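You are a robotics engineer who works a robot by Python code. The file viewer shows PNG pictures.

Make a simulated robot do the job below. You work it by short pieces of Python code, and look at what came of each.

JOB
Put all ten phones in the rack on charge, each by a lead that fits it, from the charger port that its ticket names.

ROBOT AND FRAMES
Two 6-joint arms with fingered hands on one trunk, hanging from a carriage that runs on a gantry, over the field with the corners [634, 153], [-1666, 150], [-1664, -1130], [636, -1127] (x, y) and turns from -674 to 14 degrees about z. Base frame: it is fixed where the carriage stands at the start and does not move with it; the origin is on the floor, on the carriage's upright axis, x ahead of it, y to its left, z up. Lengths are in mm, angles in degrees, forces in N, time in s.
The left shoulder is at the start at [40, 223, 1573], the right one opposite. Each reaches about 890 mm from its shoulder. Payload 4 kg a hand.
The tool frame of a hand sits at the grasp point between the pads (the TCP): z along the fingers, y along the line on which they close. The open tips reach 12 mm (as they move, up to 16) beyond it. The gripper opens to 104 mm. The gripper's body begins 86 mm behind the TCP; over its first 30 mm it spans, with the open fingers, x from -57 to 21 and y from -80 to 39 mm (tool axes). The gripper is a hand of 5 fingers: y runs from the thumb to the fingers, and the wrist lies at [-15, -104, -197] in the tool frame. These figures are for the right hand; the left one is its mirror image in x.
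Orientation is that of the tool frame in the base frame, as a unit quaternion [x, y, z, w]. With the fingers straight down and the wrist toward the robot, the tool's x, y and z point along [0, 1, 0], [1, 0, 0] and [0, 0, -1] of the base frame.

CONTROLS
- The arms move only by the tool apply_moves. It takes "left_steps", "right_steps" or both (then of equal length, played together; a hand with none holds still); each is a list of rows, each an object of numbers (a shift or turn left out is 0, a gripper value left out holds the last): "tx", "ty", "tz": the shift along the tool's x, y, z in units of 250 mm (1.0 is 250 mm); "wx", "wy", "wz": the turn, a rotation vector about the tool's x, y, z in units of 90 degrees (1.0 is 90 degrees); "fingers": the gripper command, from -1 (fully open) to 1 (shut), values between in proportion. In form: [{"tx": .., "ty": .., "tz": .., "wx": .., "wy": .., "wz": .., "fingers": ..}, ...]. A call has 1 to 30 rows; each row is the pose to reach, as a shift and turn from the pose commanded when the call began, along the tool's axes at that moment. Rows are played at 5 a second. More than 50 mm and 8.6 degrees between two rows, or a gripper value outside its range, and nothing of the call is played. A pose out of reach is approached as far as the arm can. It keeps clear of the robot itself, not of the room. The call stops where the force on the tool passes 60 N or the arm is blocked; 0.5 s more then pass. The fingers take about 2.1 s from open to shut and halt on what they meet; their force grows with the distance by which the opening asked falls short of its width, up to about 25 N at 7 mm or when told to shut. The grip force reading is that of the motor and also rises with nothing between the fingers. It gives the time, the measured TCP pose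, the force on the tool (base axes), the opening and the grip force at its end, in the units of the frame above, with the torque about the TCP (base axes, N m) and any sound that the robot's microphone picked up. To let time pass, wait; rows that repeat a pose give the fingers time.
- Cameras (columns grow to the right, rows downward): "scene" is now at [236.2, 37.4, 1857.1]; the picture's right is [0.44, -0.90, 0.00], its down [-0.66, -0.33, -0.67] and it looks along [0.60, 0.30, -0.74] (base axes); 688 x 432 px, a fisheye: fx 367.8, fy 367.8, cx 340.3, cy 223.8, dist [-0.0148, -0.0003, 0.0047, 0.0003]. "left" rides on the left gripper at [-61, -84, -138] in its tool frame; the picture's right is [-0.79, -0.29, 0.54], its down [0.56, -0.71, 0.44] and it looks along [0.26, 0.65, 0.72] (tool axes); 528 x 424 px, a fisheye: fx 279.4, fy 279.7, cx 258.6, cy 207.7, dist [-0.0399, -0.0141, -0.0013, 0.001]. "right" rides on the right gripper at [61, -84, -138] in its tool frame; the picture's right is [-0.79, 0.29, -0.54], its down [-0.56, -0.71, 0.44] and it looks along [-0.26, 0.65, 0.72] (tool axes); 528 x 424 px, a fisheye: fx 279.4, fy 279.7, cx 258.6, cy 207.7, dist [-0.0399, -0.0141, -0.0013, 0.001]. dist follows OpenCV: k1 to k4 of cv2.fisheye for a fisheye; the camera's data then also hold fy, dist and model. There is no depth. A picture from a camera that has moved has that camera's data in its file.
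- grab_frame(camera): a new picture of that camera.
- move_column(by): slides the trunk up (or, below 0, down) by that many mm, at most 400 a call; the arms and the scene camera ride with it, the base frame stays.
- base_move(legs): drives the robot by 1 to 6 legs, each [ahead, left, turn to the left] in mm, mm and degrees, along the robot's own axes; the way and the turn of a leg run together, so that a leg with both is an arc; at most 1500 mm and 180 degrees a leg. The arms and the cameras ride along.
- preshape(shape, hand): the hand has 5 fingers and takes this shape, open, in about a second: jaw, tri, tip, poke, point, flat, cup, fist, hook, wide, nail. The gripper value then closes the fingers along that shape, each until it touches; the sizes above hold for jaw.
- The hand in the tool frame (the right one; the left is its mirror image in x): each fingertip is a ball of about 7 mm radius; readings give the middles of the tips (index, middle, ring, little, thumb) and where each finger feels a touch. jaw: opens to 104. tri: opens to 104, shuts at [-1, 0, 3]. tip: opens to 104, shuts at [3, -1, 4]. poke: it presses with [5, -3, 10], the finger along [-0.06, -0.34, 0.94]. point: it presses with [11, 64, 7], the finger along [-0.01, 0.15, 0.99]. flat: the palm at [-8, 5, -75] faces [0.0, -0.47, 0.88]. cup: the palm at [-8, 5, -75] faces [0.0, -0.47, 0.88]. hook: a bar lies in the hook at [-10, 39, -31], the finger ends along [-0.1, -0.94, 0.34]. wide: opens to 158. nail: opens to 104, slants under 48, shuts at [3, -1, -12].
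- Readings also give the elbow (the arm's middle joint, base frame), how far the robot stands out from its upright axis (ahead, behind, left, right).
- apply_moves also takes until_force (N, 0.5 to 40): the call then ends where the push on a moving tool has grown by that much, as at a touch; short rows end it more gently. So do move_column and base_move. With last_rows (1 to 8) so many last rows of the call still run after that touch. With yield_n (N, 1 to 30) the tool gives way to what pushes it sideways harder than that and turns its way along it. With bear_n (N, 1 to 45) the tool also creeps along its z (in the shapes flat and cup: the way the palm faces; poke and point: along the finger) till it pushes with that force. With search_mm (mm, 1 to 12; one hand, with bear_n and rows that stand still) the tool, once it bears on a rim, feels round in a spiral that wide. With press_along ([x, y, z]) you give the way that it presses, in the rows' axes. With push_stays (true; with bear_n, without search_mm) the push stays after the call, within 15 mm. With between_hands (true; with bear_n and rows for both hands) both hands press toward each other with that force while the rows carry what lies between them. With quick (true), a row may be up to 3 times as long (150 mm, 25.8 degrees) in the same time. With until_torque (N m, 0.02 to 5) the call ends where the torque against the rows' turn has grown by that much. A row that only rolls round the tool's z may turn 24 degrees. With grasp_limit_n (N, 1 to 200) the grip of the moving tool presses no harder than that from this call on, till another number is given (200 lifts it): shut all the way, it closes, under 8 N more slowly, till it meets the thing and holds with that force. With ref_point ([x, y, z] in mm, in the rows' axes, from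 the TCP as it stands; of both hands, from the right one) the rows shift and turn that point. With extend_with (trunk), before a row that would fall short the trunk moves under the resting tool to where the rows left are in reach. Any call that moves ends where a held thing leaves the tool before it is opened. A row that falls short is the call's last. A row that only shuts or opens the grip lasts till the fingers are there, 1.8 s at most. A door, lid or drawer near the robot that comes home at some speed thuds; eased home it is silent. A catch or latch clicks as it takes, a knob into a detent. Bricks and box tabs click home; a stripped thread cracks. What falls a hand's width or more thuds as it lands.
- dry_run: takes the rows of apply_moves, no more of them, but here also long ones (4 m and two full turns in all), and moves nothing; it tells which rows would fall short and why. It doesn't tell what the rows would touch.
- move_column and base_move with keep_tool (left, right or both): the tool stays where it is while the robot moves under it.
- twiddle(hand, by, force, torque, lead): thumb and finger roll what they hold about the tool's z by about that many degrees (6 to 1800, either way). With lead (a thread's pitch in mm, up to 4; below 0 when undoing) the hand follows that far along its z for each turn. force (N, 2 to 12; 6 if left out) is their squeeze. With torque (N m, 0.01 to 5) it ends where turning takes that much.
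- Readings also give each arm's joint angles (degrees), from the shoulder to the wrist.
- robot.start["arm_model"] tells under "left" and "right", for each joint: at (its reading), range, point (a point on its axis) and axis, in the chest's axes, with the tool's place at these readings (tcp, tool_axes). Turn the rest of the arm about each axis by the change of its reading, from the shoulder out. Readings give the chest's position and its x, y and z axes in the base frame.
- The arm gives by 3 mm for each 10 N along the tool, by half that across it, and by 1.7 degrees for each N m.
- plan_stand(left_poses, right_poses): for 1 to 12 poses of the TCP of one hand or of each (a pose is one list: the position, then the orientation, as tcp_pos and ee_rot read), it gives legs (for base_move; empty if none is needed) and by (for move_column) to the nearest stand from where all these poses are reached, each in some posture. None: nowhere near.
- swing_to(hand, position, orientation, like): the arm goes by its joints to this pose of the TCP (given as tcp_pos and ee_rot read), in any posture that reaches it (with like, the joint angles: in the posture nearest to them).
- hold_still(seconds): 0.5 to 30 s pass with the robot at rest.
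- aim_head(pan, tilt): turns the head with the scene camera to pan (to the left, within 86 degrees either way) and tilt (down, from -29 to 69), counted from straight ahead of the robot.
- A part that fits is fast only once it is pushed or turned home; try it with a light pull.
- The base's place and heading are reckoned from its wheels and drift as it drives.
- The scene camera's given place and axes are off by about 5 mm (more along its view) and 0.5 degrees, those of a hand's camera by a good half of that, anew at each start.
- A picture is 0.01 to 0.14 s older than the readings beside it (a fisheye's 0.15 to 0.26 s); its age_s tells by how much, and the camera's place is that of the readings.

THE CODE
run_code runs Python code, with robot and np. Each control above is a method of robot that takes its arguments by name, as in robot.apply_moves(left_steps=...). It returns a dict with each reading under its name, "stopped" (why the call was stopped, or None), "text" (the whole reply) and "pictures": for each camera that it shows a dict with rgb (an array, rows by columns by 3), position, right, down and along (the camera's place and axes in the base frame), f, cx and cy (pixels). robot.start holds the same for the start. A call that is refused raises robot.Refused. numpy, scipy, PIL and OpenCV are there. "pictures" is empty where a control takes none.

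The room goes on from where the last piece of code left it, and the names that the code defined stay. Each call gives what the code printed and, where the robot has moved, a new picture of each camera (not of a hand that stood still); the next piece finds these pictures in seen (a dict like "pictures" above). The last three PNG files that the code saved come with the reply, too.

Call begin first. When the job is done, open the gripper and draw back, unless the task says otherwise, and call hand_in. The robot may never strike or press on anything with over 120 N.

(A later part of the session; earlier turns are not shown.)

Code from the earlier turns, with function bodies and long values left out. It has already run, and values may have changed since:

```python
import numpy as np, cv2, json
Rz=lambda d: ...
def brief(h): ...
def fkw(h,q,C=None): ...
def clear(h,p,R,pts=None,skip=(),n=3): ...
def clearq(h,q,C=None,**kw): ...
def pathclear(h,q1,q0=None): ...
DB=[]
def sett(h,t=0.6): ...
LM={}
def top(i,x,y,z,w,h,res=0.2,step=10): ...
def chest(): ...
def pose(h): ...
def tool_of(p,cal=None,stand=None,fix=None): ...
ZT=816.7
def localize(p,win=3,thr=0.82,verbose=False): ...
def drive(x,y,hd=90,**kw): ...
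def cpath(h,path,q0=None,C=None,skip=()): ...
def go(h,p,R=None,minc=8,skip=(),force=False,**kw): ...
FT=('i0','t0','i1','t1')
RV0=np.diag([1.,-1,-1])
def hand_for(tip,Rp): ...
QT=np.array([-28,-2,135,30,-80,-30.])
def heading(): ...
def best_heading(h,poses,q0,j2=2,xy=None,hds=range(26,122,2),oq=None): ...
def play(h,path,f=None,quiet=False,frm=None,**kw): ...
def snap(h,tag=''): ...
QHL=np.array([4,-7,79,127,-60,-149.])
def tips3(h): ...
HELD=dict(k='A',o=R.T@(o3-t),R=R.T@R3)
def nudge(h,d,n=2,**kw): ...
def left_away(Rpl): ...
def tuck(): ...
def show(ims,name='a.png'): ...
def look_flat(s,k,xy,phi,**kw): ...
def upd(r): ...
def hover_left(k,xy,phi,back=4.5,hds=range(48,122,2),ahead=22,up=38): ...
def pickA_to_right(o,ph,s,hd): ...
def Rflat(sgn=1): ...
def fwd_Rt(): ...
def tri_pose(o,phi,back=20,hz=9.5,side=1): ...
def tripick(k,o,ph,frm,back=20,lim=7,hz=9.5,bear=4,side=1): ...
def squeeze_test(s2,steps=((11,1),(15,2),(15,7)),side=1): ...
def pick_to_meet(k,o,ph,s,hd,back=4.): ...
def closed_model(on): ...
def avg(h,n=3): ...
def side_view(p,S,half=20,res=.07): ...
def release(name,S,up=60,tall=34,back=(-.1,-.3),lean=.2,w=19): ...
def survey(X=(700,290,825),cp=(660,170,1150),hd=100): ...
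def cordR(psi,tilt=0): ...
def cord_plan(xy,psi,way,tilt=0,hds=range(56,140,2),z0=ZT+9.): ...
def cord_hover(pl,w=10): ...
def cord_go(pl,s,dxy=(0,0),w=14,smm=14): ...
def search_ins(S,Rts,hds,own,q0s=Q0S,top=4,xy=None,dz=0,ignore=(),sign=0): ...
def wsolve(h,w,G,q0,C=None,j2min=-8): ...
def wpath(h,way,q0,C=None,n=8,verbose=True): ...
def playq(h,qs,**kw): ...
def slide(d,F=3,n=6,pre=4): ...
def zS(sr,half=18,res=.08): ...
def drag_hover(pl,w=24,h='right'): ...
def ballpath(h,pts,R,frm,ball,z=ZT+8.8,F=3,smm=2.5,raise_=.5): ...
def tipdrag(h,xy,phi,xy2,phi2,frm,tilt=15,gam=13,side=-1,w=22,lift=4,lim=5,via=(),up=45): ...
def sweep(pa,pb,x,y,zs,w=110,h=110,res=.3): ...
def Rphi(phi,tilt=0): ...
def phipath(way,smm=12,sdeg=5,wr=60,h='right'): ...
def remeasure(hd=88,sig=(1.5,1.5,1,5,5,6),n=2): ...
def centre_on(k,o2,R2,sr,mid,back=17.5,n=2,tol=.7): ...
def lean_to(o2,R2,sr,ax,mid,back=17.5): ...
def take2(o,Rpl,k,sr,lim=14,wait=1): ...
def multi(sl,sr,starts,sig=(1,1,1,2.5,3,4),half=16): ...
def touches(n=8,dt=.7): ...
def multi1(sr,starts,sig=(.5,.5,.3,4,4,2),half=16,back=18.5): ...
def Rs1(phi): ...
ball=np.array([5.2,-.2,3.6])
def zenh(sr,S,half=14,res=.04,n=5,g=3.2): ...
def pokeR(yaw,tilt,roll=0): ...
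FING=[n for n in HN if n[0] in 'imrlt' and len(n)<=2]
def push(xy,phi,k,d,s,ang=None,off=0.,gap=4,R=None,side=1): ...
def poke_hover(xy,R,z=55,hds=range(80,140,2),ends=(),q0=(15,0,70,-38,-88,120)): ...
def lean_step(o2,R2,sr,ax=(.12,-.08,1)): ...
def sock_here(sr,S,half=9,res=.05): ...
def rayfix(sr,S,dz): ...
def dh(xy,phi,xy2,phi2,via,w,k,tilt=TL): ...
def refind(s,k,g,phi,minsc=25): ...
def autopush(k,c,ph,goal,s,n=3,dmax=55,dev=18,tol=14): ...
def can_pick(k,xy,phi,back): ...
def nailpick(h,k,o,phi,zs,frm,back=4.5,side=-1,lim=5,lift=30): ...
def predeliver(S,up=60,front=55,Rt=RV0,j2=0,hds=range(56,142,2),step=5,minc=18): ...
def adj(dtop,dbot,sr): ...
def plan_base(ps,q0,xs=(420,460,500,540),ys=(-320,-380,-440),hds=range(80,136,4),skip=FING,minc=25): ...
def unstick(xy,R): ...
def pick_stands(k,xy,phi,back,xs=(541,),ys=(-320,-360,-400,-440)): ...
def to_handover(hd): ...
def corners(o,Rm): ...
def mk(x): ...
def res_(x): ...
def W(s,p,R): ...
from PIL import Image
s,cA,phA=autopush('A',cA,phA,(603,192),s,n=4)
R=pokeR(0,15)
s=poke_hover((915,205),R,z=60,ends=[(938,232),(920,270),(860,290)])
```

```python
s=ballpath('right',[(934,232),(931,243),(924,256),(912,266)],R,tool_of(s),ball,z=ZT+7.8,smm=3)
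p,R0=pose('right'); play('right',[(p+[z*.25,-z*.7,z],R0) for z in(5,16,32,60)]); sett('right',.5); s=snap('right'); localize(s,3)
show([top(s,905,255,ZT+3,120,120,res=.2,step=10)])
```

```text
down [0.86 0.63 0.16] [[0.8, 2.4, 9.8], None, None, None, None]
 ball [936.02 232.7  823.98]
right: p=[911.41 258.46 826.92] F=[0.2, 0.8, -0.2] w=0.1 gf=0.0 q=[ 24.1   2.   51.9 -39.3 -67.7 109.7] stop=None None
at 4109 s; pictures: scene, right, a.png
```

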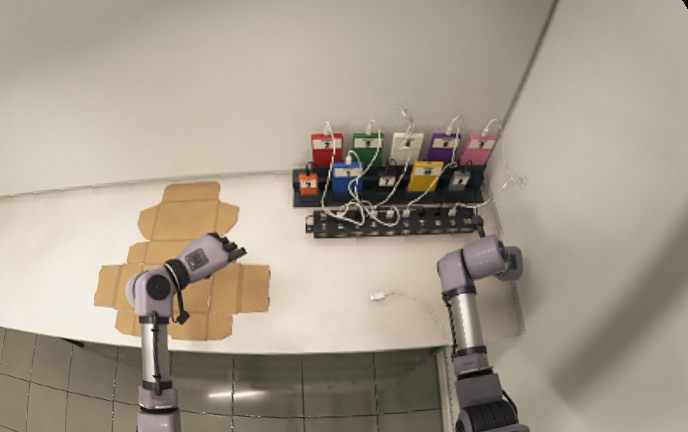

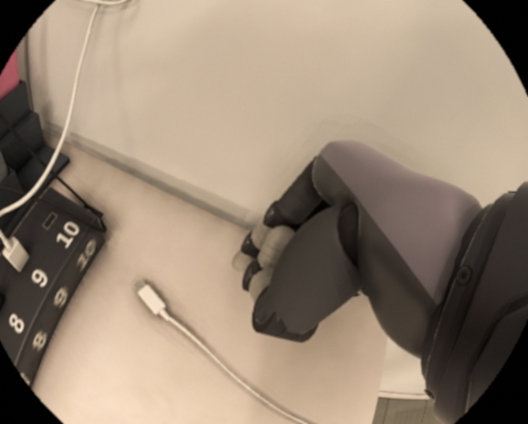

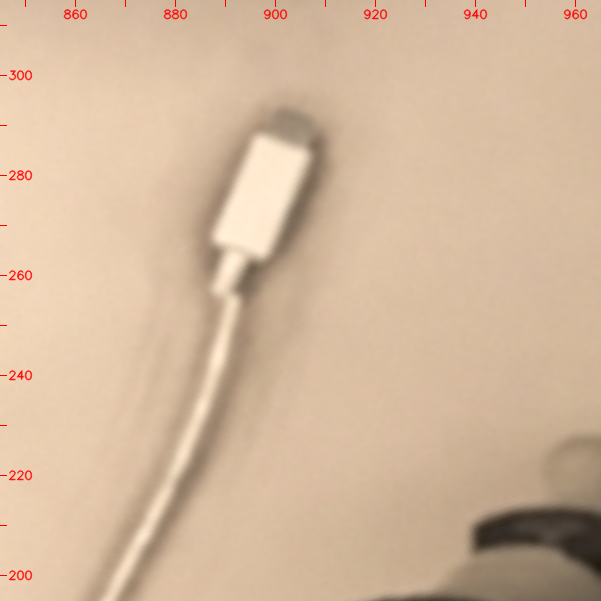

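```python
cC,phC=refind(s,'C',(896,275),63,minsc=15)
s,cC,phC=autopush('C',cC,phC,(740,290),s,n=3,dmax=50)
```

```text
found C [896.76 275.61] 66.7 73.6
 down [-2.75 -1.53 -0.32] [[0.7, 2.8, 10.6], None, None, None, None]
 ball [910.54 266.79 823.94]
right: p=[856.16 266.27 826.33] F=[0.7, -0.2, 3.0] w=0.1 gf=0.0 q=[ 25.5  -3.3  49.7 -44.1 -69.1 113. ] stop=None [[0.7, 3.5, 10.1], None, None, None, None]
 found C [848.87 287.9 ] 72.7 3.9
Traceback (most recent call last):
  File "code519", line 2, in <module>
    s,cC,phC=autopush('C',cC,phC,(740,290),s,n=3,dmax=50)
             ~~~~~~~~^^^^^^^^^^^^^^^^^^^^^^^^^^^^^^^^^^^^
  File "code424", line 21, in autopush
    s,g=push(c,ph,k,d,s,off=-1.5,ang=ang); c,ph=refind(s,k,g,ph)
                                                ~~~~~~^^^^^^^^^^
  File "code424", line 9, in refind
    if sc<minsc: show(PIM[-4:]); raise Exception('lost')
                                 ^^^^^^^^^^^^^^^^^^^^^^^
Exception: lost
at 4123 s; pictures: scene, right, a.png
```

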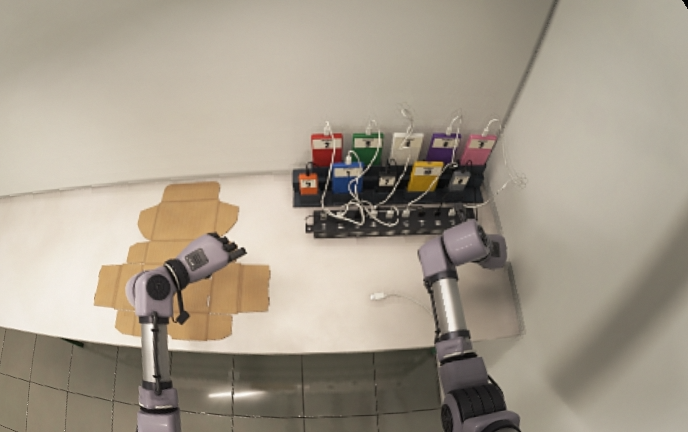

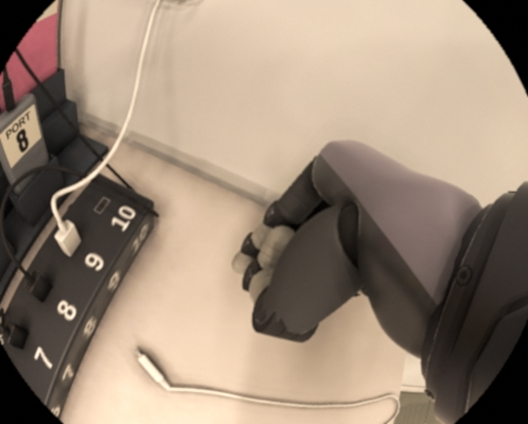

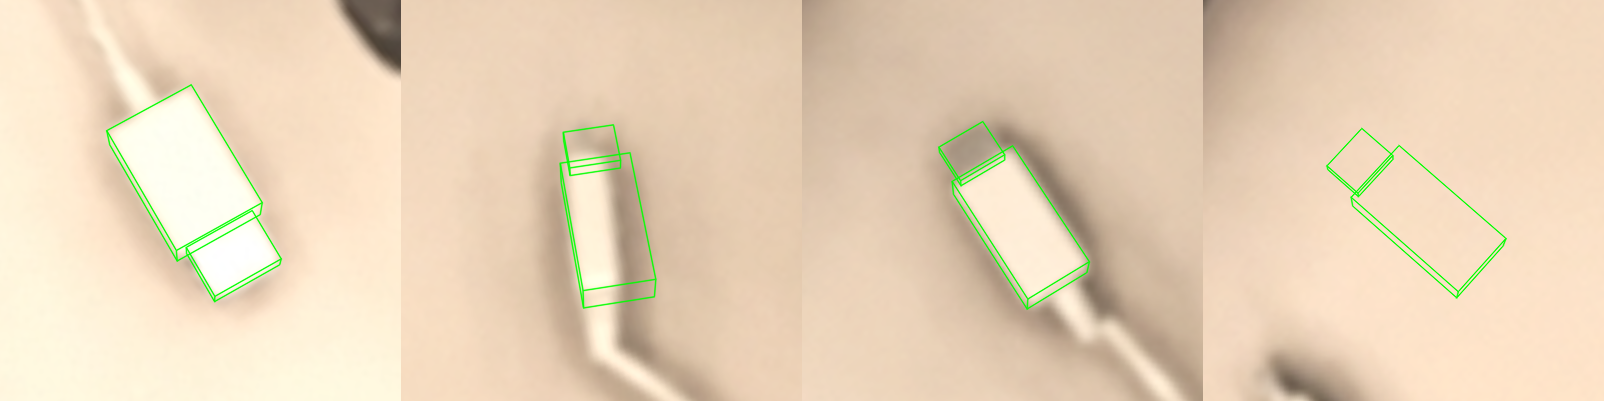

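```python
ims=[top(s,810,270,ZT+3,100,120,res=.22,step=10)]
for i in range(2):
    sett('right',1.); s=snap('right'); localize(s,3); ims.append(top(s,810,270,ZT+3,100,120,res=.22,step=10))
show(ims)
show([top(s,790,180,ZT+3,260,300,res=.4,step=20)],'b.png')
```

```text
at 4125 s; pictures: scene, a.png, b.png
```

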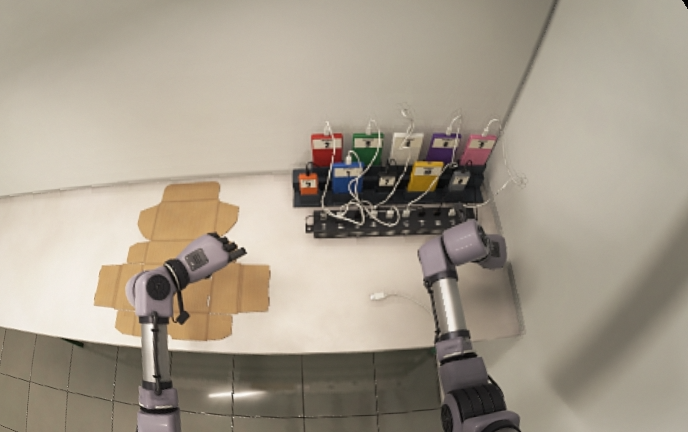

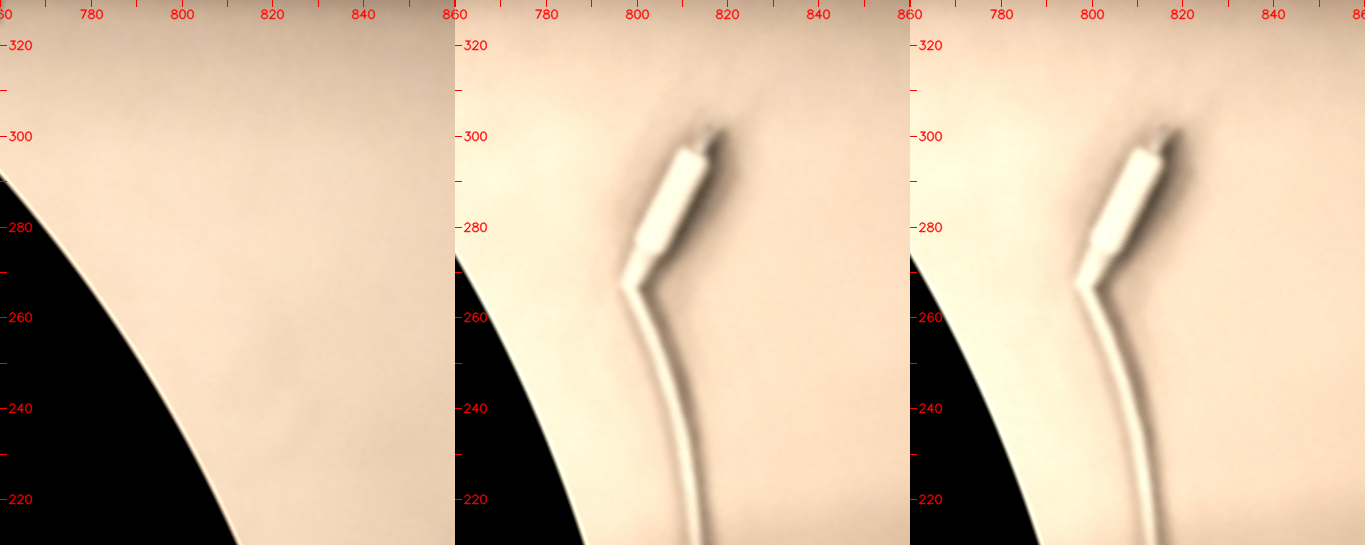

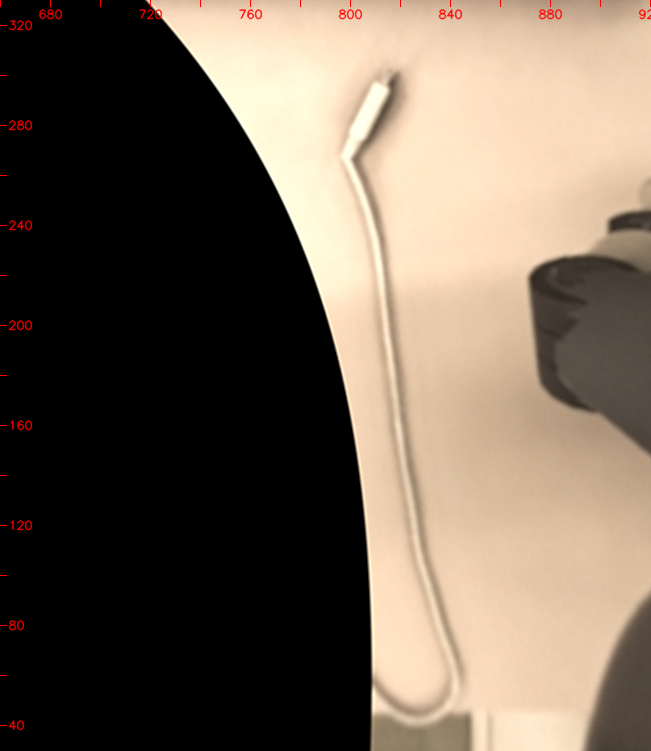

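```python
ids=[i for i in range(len(DB)-9,len(DB))]
for i in ids: print(i,DB[i].get('cam'),DB[i].get('name'),DB[i].get('t'),DB[i].get('tag'),[k for k in DB[i].keys()][:12] if i==ids[0] else '')
show([DB[i]['rgb'] for i in ids[-6:-2]])
```

```text
1113 None None None  ['position', 'right', 'down', 'along', 'f', 'cx', 'cy', 'fy', 'dist', 'model', 'age_s', 'rgb']
1114 None None None  
1115 None None None  
1116 None None None  
1117 None None None  
1118 None None None  
1119 None None None  
1120 None None None  
1121 None None None
at 4125 s; pictures: none, as the robot has not moved
```

```python
Image.fromarray(np.vstack([np.hstack([DB[i]['rgb'] for i in (1116,1117)]),np.hstack([DB[i]['rgb'] for i in (1118,1119)])])).save('c.png')
```

```text
at 4125 s; pictures: c.png
```

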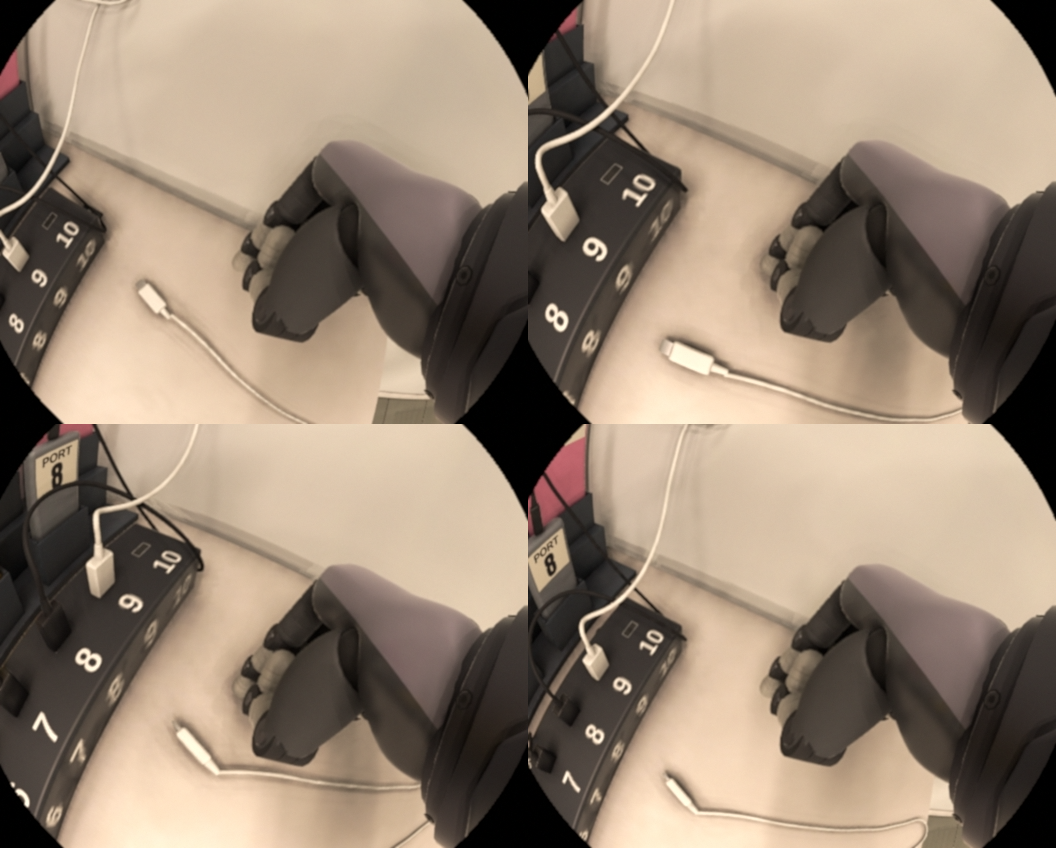

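```python
print(fkw('left',QHL,(np.array([535,-300,1382.]),Rz(84)))[0])
nudge('right',[-10,-20,40])
s=survey(X=(760,200,825),cp=(700,110,1120),hd=100)
show([top(s,760,190,ZT+3,340,320,res=.45,step=20)])
```

```text
[ 617.12  222.18 1017.95]
look right q [  4.   5. 117.  -4. -89.   9.] tcp [769. 185. 980.] cam [ 700.  110. 1120.] pix [175. 275.] [(150, 'table', 'i0')]
 plan [[860, 190, 969], [789, 229, 969], [769, 185, 980]] (64, 'side', 'i2') 382 j2 -2
stand [-0.61  0.21 -0.01] n [13] rms 0.67
at 4133 s; pictures: scene, right, left, a.png
```

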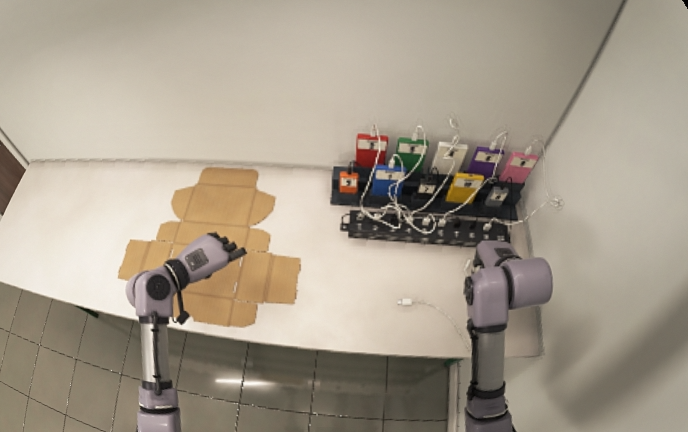

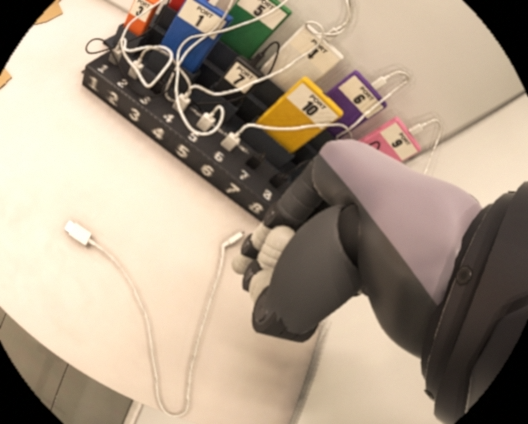

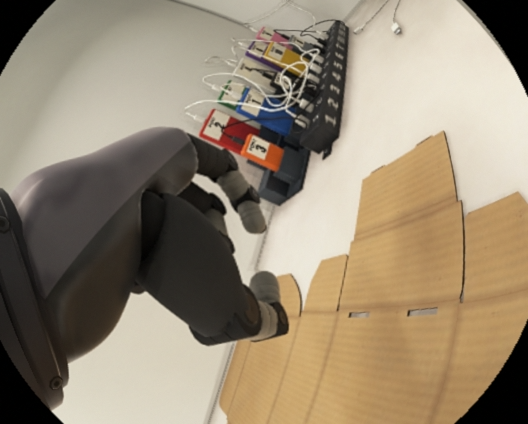

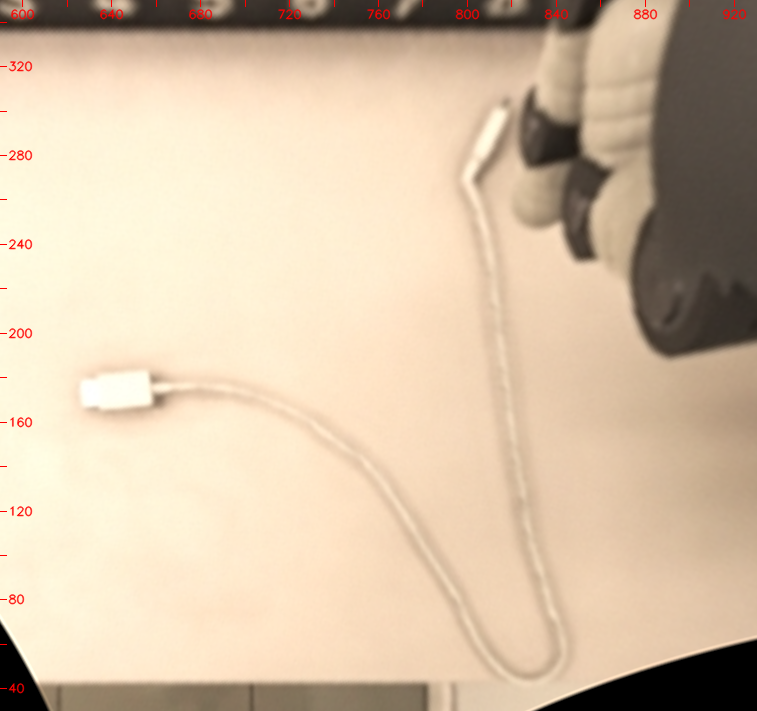

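```python
R=pokeR(0,15)
drive(530,-345,hd=heading())
s=poke_hover((820,80),R,z=55,ends=[(790,85),(745,95)],q0=(-15,0,98,-43,-88,122))
print(heading())
show([top(s,780,180,ZT+2,260,300,res=.4,step=20)])
```

```text
drive None [ 530.57 -344.36 1382.4 ] 99.9
 heading (np.float64(28.512042929017444), 112, array([-13.,  -5.,  96., -45., -86., 120.]))
 plan [[839, 91, 943], [741, 146, 943], [820, 74, 874]] (46, 'table', 't0') 418 j2 5
RELOC FAILED
[5.0, -1.8, 2.4]
111.89172449419402
at 4143 s; pictures: scene, right, left, a.png
```

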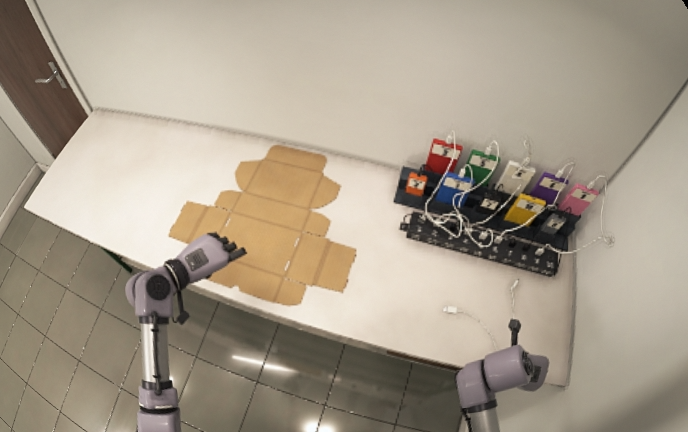

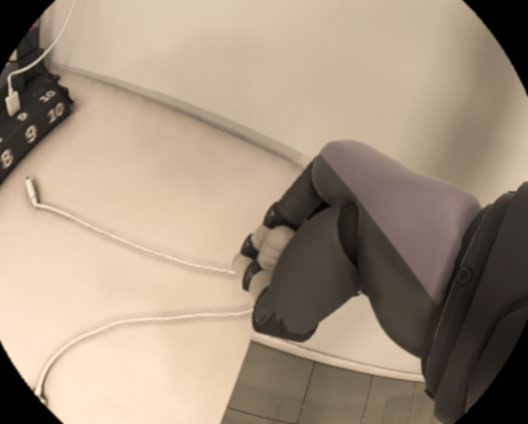

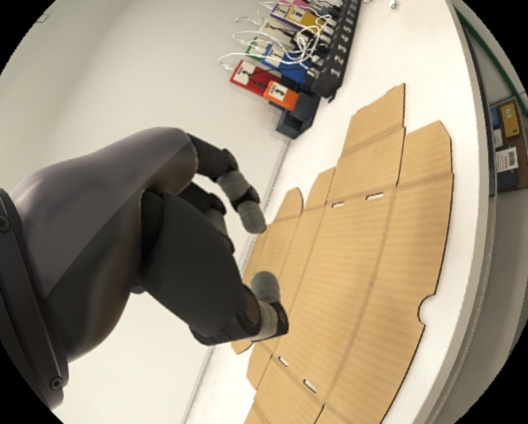

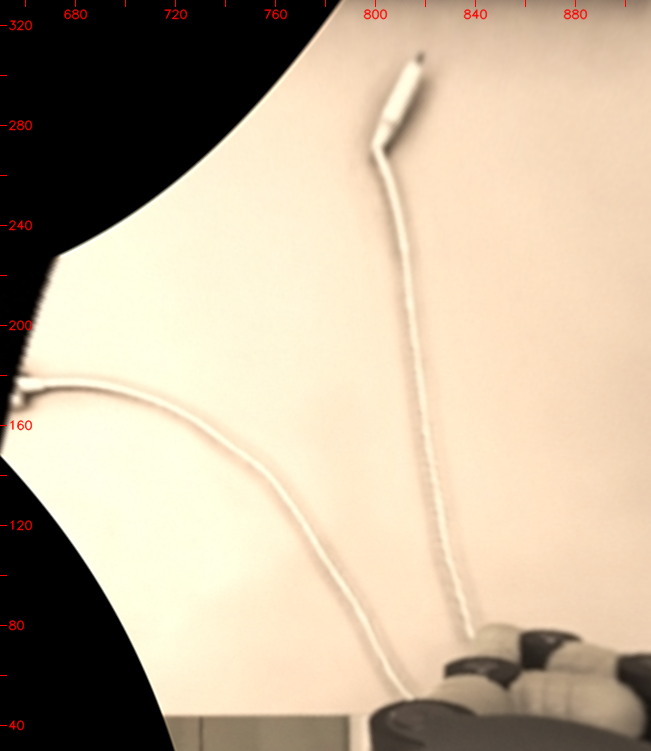

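```python
print(cpath('right',[(np.r_[x,y,ZT+8]-R@ball,R) for x,y in((824,66),(780,72),(745,80))],skip=FING))
s=ballpath('right',[(824,66),(808,66),(780,72),(748,80)],R,tool_of(s),ball,z=ZT+7.8,smm=4)
p,R0=pose('right'); play('right',[(p+[z*.3,z*.6,z],R0) for z in(4,14,30,55,75)]); sett('right',.5)
s=snap('right'); localize(s,3)
show([top(s,730,180,ZT+2,300,300,res=.4,step=20)])
```

```text
{'E': np.float64(0.0), 'j2': -6, 'mg': 17, 'cl': (70, 'table', 'palm'), 'q': array([-15.,  -6.,  98., -46., -85., 120.])}
 down [ 0.18  0.09 -0.36] [[1.4, 2.3, 9.5], None, None, None, None]
 ball [823.79  66.14 824.26]
  > ['stopped in row 12 (right hand): the force on the tool changed by as much as was asked; the commanded pose now ']
right: p=[788.15  64.87 827.11] F=[-0.7, 0.6, 0.8] w=0.1 gf=0.1 q=[-19.   -0.2 101.5 -39.8 -85.9 121.4] stop=stopped in row 12 (right hand): the force on the tool changed by as much as was asked; the commanded pose now lies on the row's line, as far along as the tool got None
at 4152 s; pictures: scene, right, a.png
```

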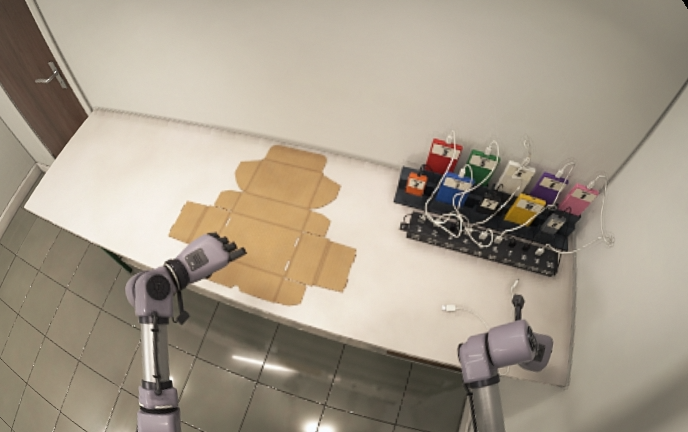

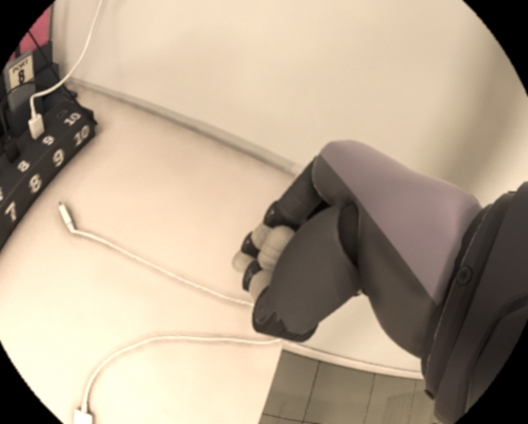

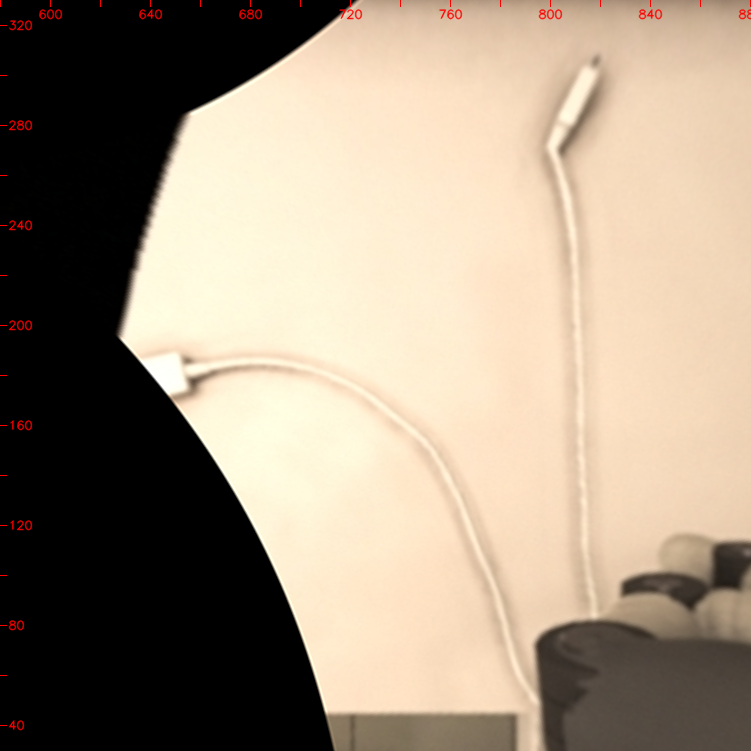

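```python
p,R0=pose('right'); go('right',p+[-30,20,60],R0)
upd(robot.preshape(shape='tri',hand='right'))
print(pathclear('right',QT),QT)
tuck()
cA=np.array([641.,179.]); phA=191.
pick_stands('A',cA,phA,4.5,ys=(-380,-400,-420,-440))
print(clearq('right',QT,(np.array([541,-420,1382.]),Rz(48))))
```

```text
(62, 'table', 'i0') [-28.  -2. 135.  30. -80. -30.]
541 -380 (np.float64(32.58895752214883), 48, array([  3.,  -6.,  87., -41., -75.,  70.]))
541 -400 (np.float64(24.59394282377288), 48, array([  6.,  -4.,  84., -39., -75.,  70.]))
541 -420 (np.float64(17.107545301840993), 48, array([  8.,  -2.,  81., -37., -75.,  70.]))
541 -440 (np.float64(10.128518155756813), 48, array([ 11.,  -0.,  78., -35., -74.,  71.]))
[(18, 'table', 'm'), (105, 'chg', 'i2'), (138, 'A3', 'i2')]
[(41, 'side', 'wrist'), (321, 'table', 'i2'), (613, 'chg', 'i2')]
at 4160 s; pictures: scene, right
```

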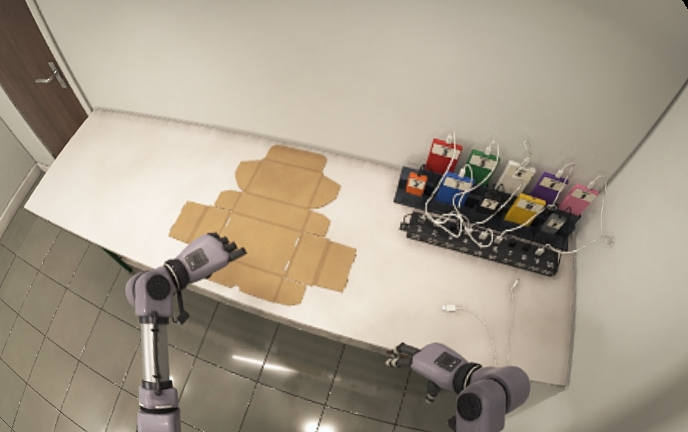

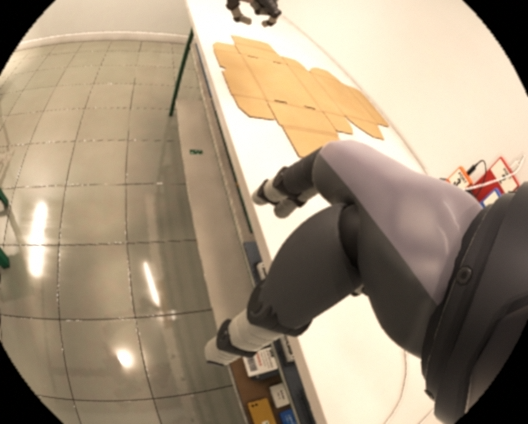

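```python
drive(539,-402,hd=90)
s=hover_left('A',cA,phA)
o,ph,R2=look_flat(s,'A',cA,phA,sig=(3,0,3,0,6,0),minsc=25)
print(o,ph,chest()[0],heading())
```

```text
drive None [ 540.16 -402.46 1382.7 ] 90.0
 heading (np.float64(23.926442461870664), 48, array([  6.,  -4.,  83., -38., -75.,  70.])) [(18, 'table', 'm'), (105, 'chg', 'i2'), (138, 'A3', 'i2')] [(20, 'table', 'i0'), (114, 'chg', 'i2'), (141, 'A3', 'i2')]
 plan [[298, 141, 938], [509, 192, 938], [434, 165, 917], [645, 165, 917], [608, 173, 894]] (40, 'side', 'wrist') 304 j2 -5
short left 3.4 0.1
stand [ 3.61 -0.05  0.06] n [6] rms 0.62
 flat A [632.49 173.99 821.2 ] 194.1 [ 2.7  -1.92  3.13] [82.3 82.3 82.3 76. ]
[632.49 173.99 821.2 ] 194.12700834341535 [ 545.38 -402.83 1382.7 ] 47.64984235192467
at 4174 s; pictures: scene, right, left, a.png
```

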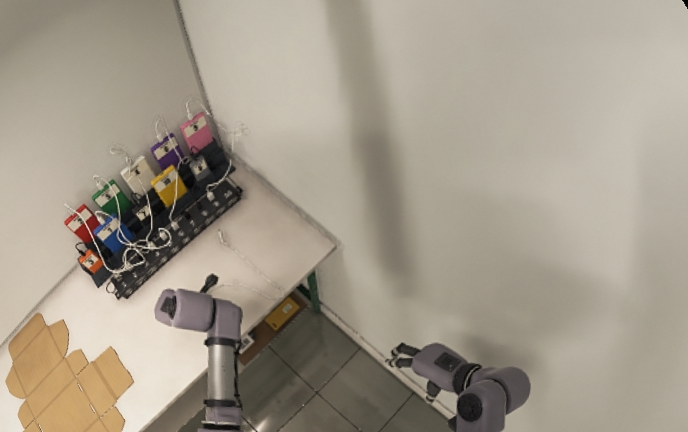

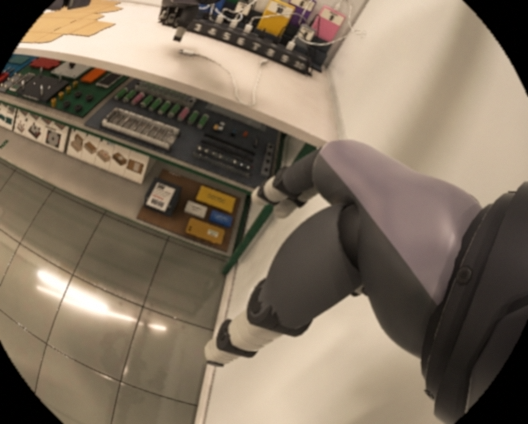

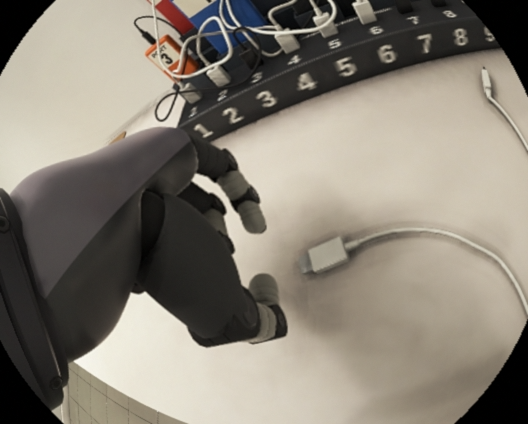

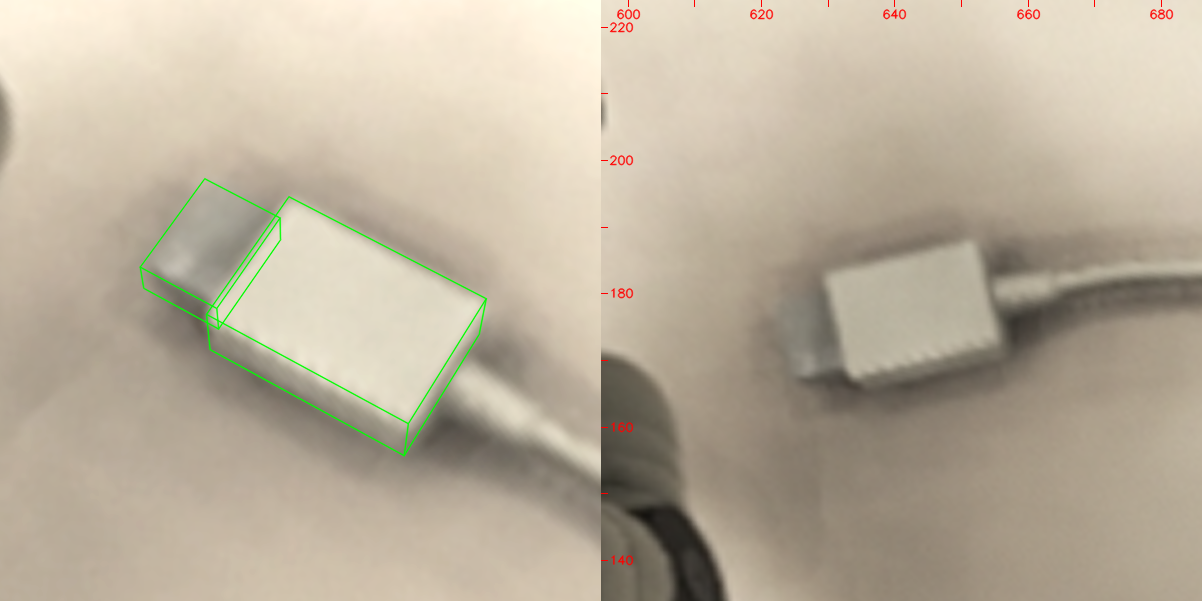

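```python
R2=pickA_to_right(o,ph,s,84)
print(brief('right'),tips3('right'),HELD)
```

```text
down [-0.46  2.13  0.45] True [[-10.4, 15.9, -5.8], None]
 plug-mid [ 1.87 -1.48] h 7.5 102.9
 plug-mid [ 0.31 -0.77] h 7.2 103.1
 shut 11.8 5.1 ([[-7.1, 9.1, -12.5], [0.2, -15.8, -14.3]], [[-4.3, 5.9, -8.9], [-2.6, -11.3, -12.5]]) []
 lift 11.3 5.0 ([[-7.1, 9.1, -12.5], [0.2, -15.8, -14.3]], [[-4.8, 4.7, -11.0], [-1.5, -9.6, -12.6]])
 plan [[667, 169, 906], [594, 180, 906], [669, 157, 945], [597, 169, 945], [670, 144, 977], [599, 156, 977], [669, 131, 999], [601, 142, 999], [668, 117, 1014], [601, 128, 1014], [628, 119, 1019]] (34, 'side', 'wrist') 157 j2 -7
drive None [ 534.37 -300.94 1382.1 ] 84.0
left: p=[ 616.43  222.71 1017.89] F=[-0.5, 0.2, -0.1] w=10.6 gf=5.0 q=[   4.5   -7.1   79.3  126.5  -59.6 -148.5] stop=None ([[-7.2, 10.3, -12.1], [-0.5, -16.2, -12.9]], [[-5.8, 5.0, -11.9], [-1.5, -9.5, -12.7]])
stand [ 0.37 -0.33  0.11] n [6, 6] rms 0.45
 inleft [ 1.41 -0.14 -2.67 -0.58 -4.65 -1.09] [65.2 48.2 47.9 47.4]
 square [   4.   -8.   79.  130.  -57. -146.   -7.   -7.   93.  126.  -26.  -30.] [0.19 6.71 7.67]
 approach [ -7.  -7.  93. 127. -27. -31.] 0.1 (64, 'table', 'wrist') 44 3
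 fix [-0.72 -0.47  0.12 -0.04 -0.02  0.03] [-0.04 -0.1   0.27  0.07 -0.1  -0.04]
 off [-1.89 -1.02 -0.28] None ([[-7.2, 10.3, -12.1], [-0.5, -16.2, -12.9]], [[-4.5, 5.2, -12.2], [-2.1, -9.6, -12.9]])
 fit2 [-0.53 -0.31 -0.28 -0.22  0.02 -0.4 ] [101.9 101.2  99.8  99.6]
[-0.53 -0.28 -0.28]
 closed 2.2 8.0 ([[6.4, 8.3, 5.2], [-9.2, 6.6, 3.6], [-0.6, -11.4, 3.4]], [[5.6, 3.1, 4.9], [-9.2, 1.6, 3.7], [0.1, -5.9, 2.0]])
 held 1.7 20.0 ([[5.8, 7.3, 3.6], [-9.8, 5.3, 3.7], [-1.2, -10.0, 3.0]], [[6.1, 2.8, 4.0], [-9.7, 1.8, 4.1], [-0.8, -5.7, 2.8]])
 fit2 [ 0.99  1.51  0.54 -1.17  2.56  0.6 ] [89.8 87.3 85.7 79.9]
 HELD [ 2.07 -2.27 21.46] [ 0.22 -0.02  0.98] [-0.98 -0.01  0.22] tip [ 4.01 -2.46 30.25]
right: p=[ 621.85  208.45 1015.08] F=[0.0, 0.7, 0.2] w=1.7 gf=20.0 q=[ -6.6  -6.9  92.5 127.6 -26.8 -31.6] stop=None ([[5.8, 7.3, 3.6], [-9.8, 5.3, 3.7], [-1.2, -10.0, 3.0]], [[6.1, 2.8, 4.0], [-9.7, 1.8, 4.1], [-0.8, -5.7, 2.8]]) {'k': 'A', 'o': array([ 2.07, -2.27, 21.46]), 'R': array([[-0.98,  0.01,  0.22],
       [-0.01, -1.  , -0.02],
       [ 0.22, -0.02,  0.98]])}
at 4225 s; pictures: scene, right, left, b.png, a.png
```

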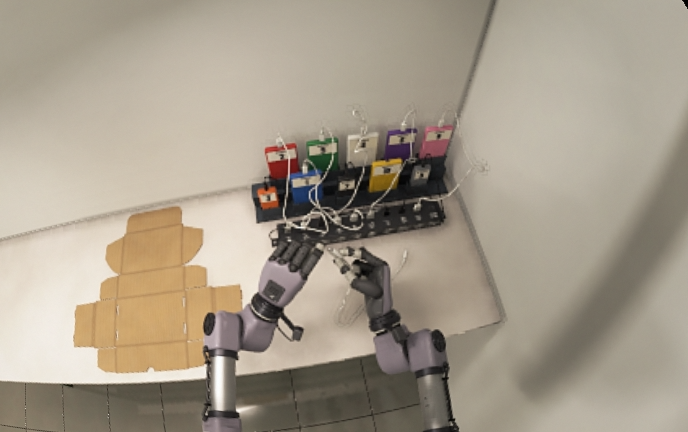

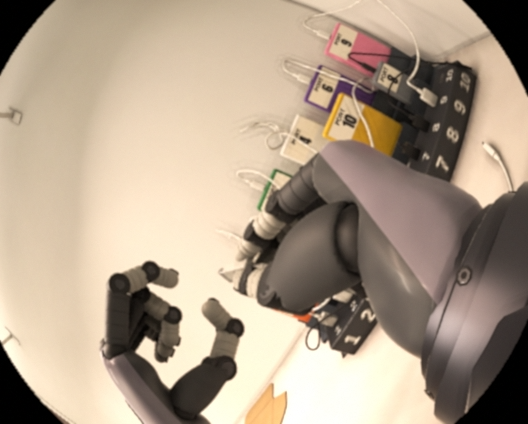

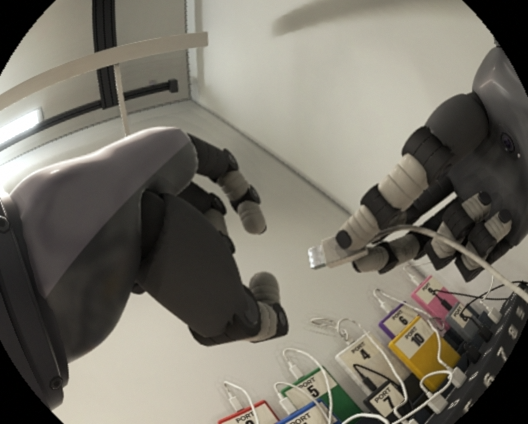

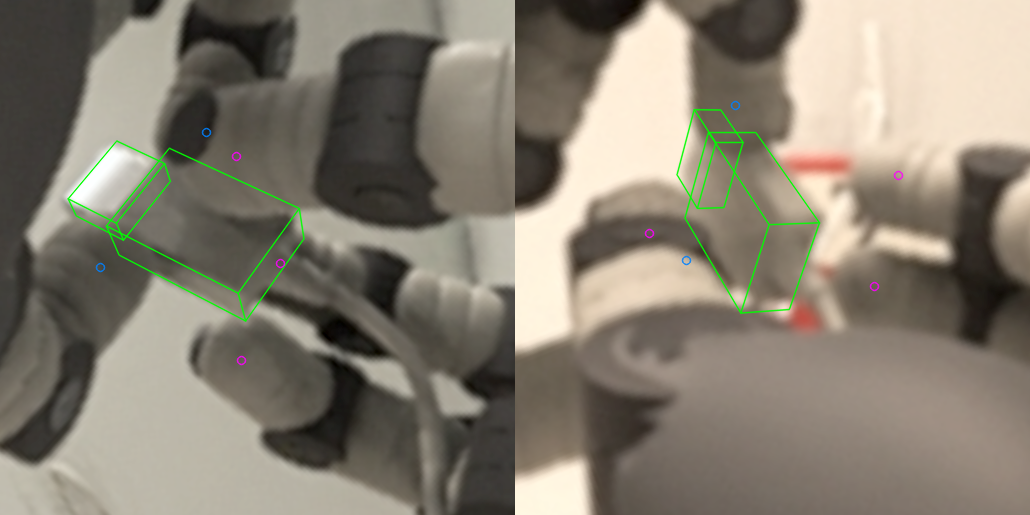

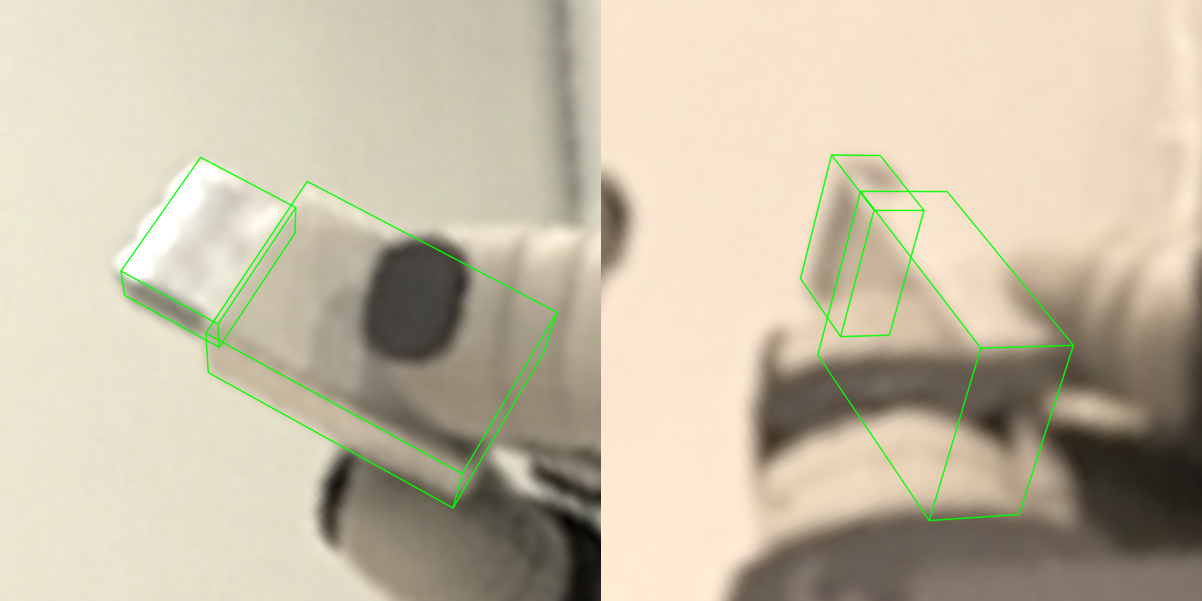

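```python
sr=snap('right'); localize(sr,3)
show([top(sr,790,260,ZT+3,120,120,res=.2,step=10)],'c.png')
```

```text
at 4225 s; pictures: c.png
```

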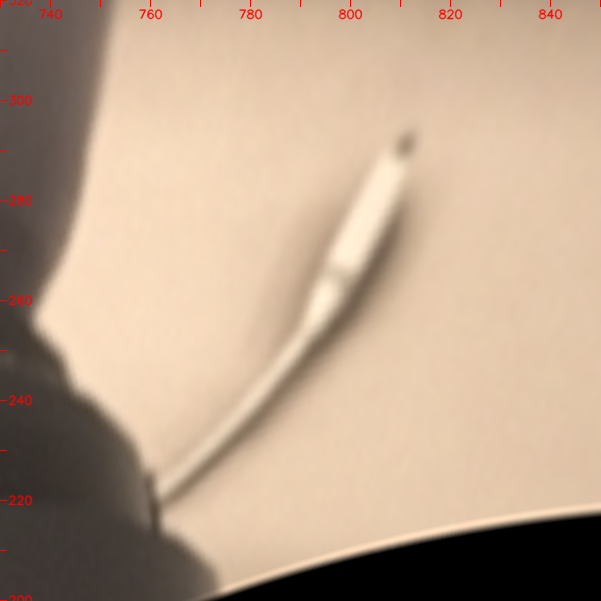

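```python
sl=snap('left'); sr=snap('right'); localize(sl,4); localize(sr,4)
res=multi(sl,sr,[((0,0,0),0,0,0),((0,0,0),0,0,4),((0,0,.5),0,3,3),((0,0,0),3,-3,3)])
```

```text
89.6 [ 1.89 -2.2  21.54] [ 0.21 -0.02  0.98] [-0.98 -0.03  0.21]
90.7 [ 1.74 -2.29 21.48] [ 0.21 -0.02  0.98] [-0.98 -0.06  0.21]
89.1 [ 1.72 -2.19 21.58] [ 0.21 -0.02  0.98] [-0.98 -0.05  0.21]
89.1 [ 1.88 -2.17 21.44] [ 0.24 -0.04  0.97] [-0.97 -0.07  0.24]
at 4225 s; pictures: a.png
```

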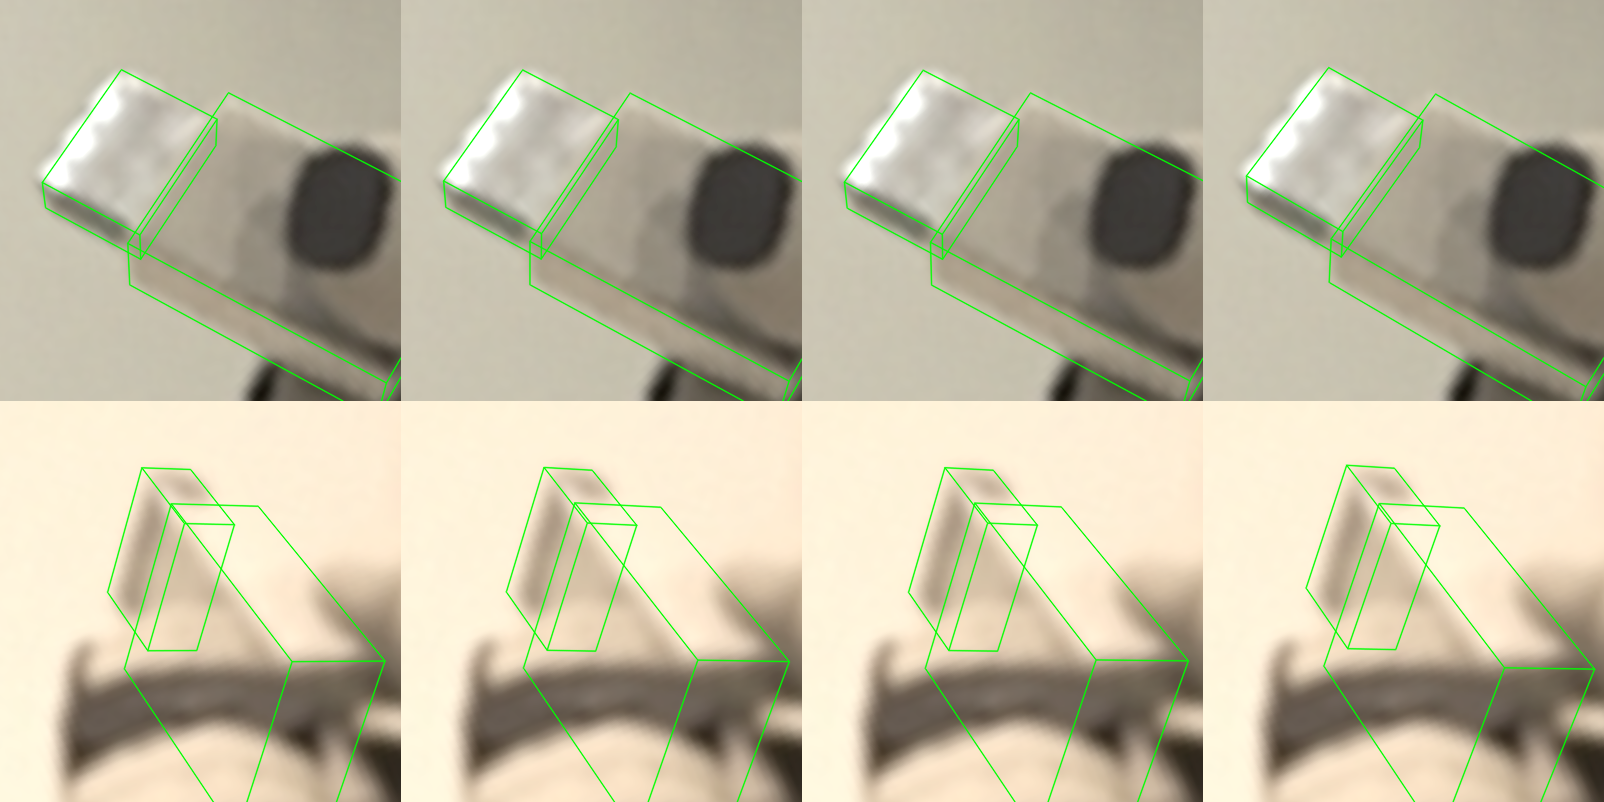

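```python
HELD.update(o=res[1][0],R=res[1][1])
left_away(R2)
S=np.array(LM['p10'][0],float); print(S)
pn,Rn=hand_for(S,RV0); print(pn,Rn,clear('right',pn-[0,0,9],Rn,skip=FT,n=5))
for z in (1050,1150,1250,1300):
    print(z,best_heading('right',[(np.array([600,190,z]),Rn)],[10,0,80,0,-60,0],j2=0,hds=range(60,142,2)))
print(chest()[0],heading())
```

```text
[896.27 372.94 858.52]
[893.31 374.53 888.92] [[-0.98 -0.06  0.21]
 [-0.05  1.    0.04]
 [-0.21  0.02 -0.98]] [(18, 'ph8', 'i2'), (26, 'B8', 'i2'), (36, 'A9', 'm'), (42, 'rack', 'm'), (47, 'chg', 'm')]
1050 None
1150 None
1250 None
1300 None
[ 531.75 -301.45 1382.1 ] 84.05810435473967
at 4229 s; pictures: scene, left
```

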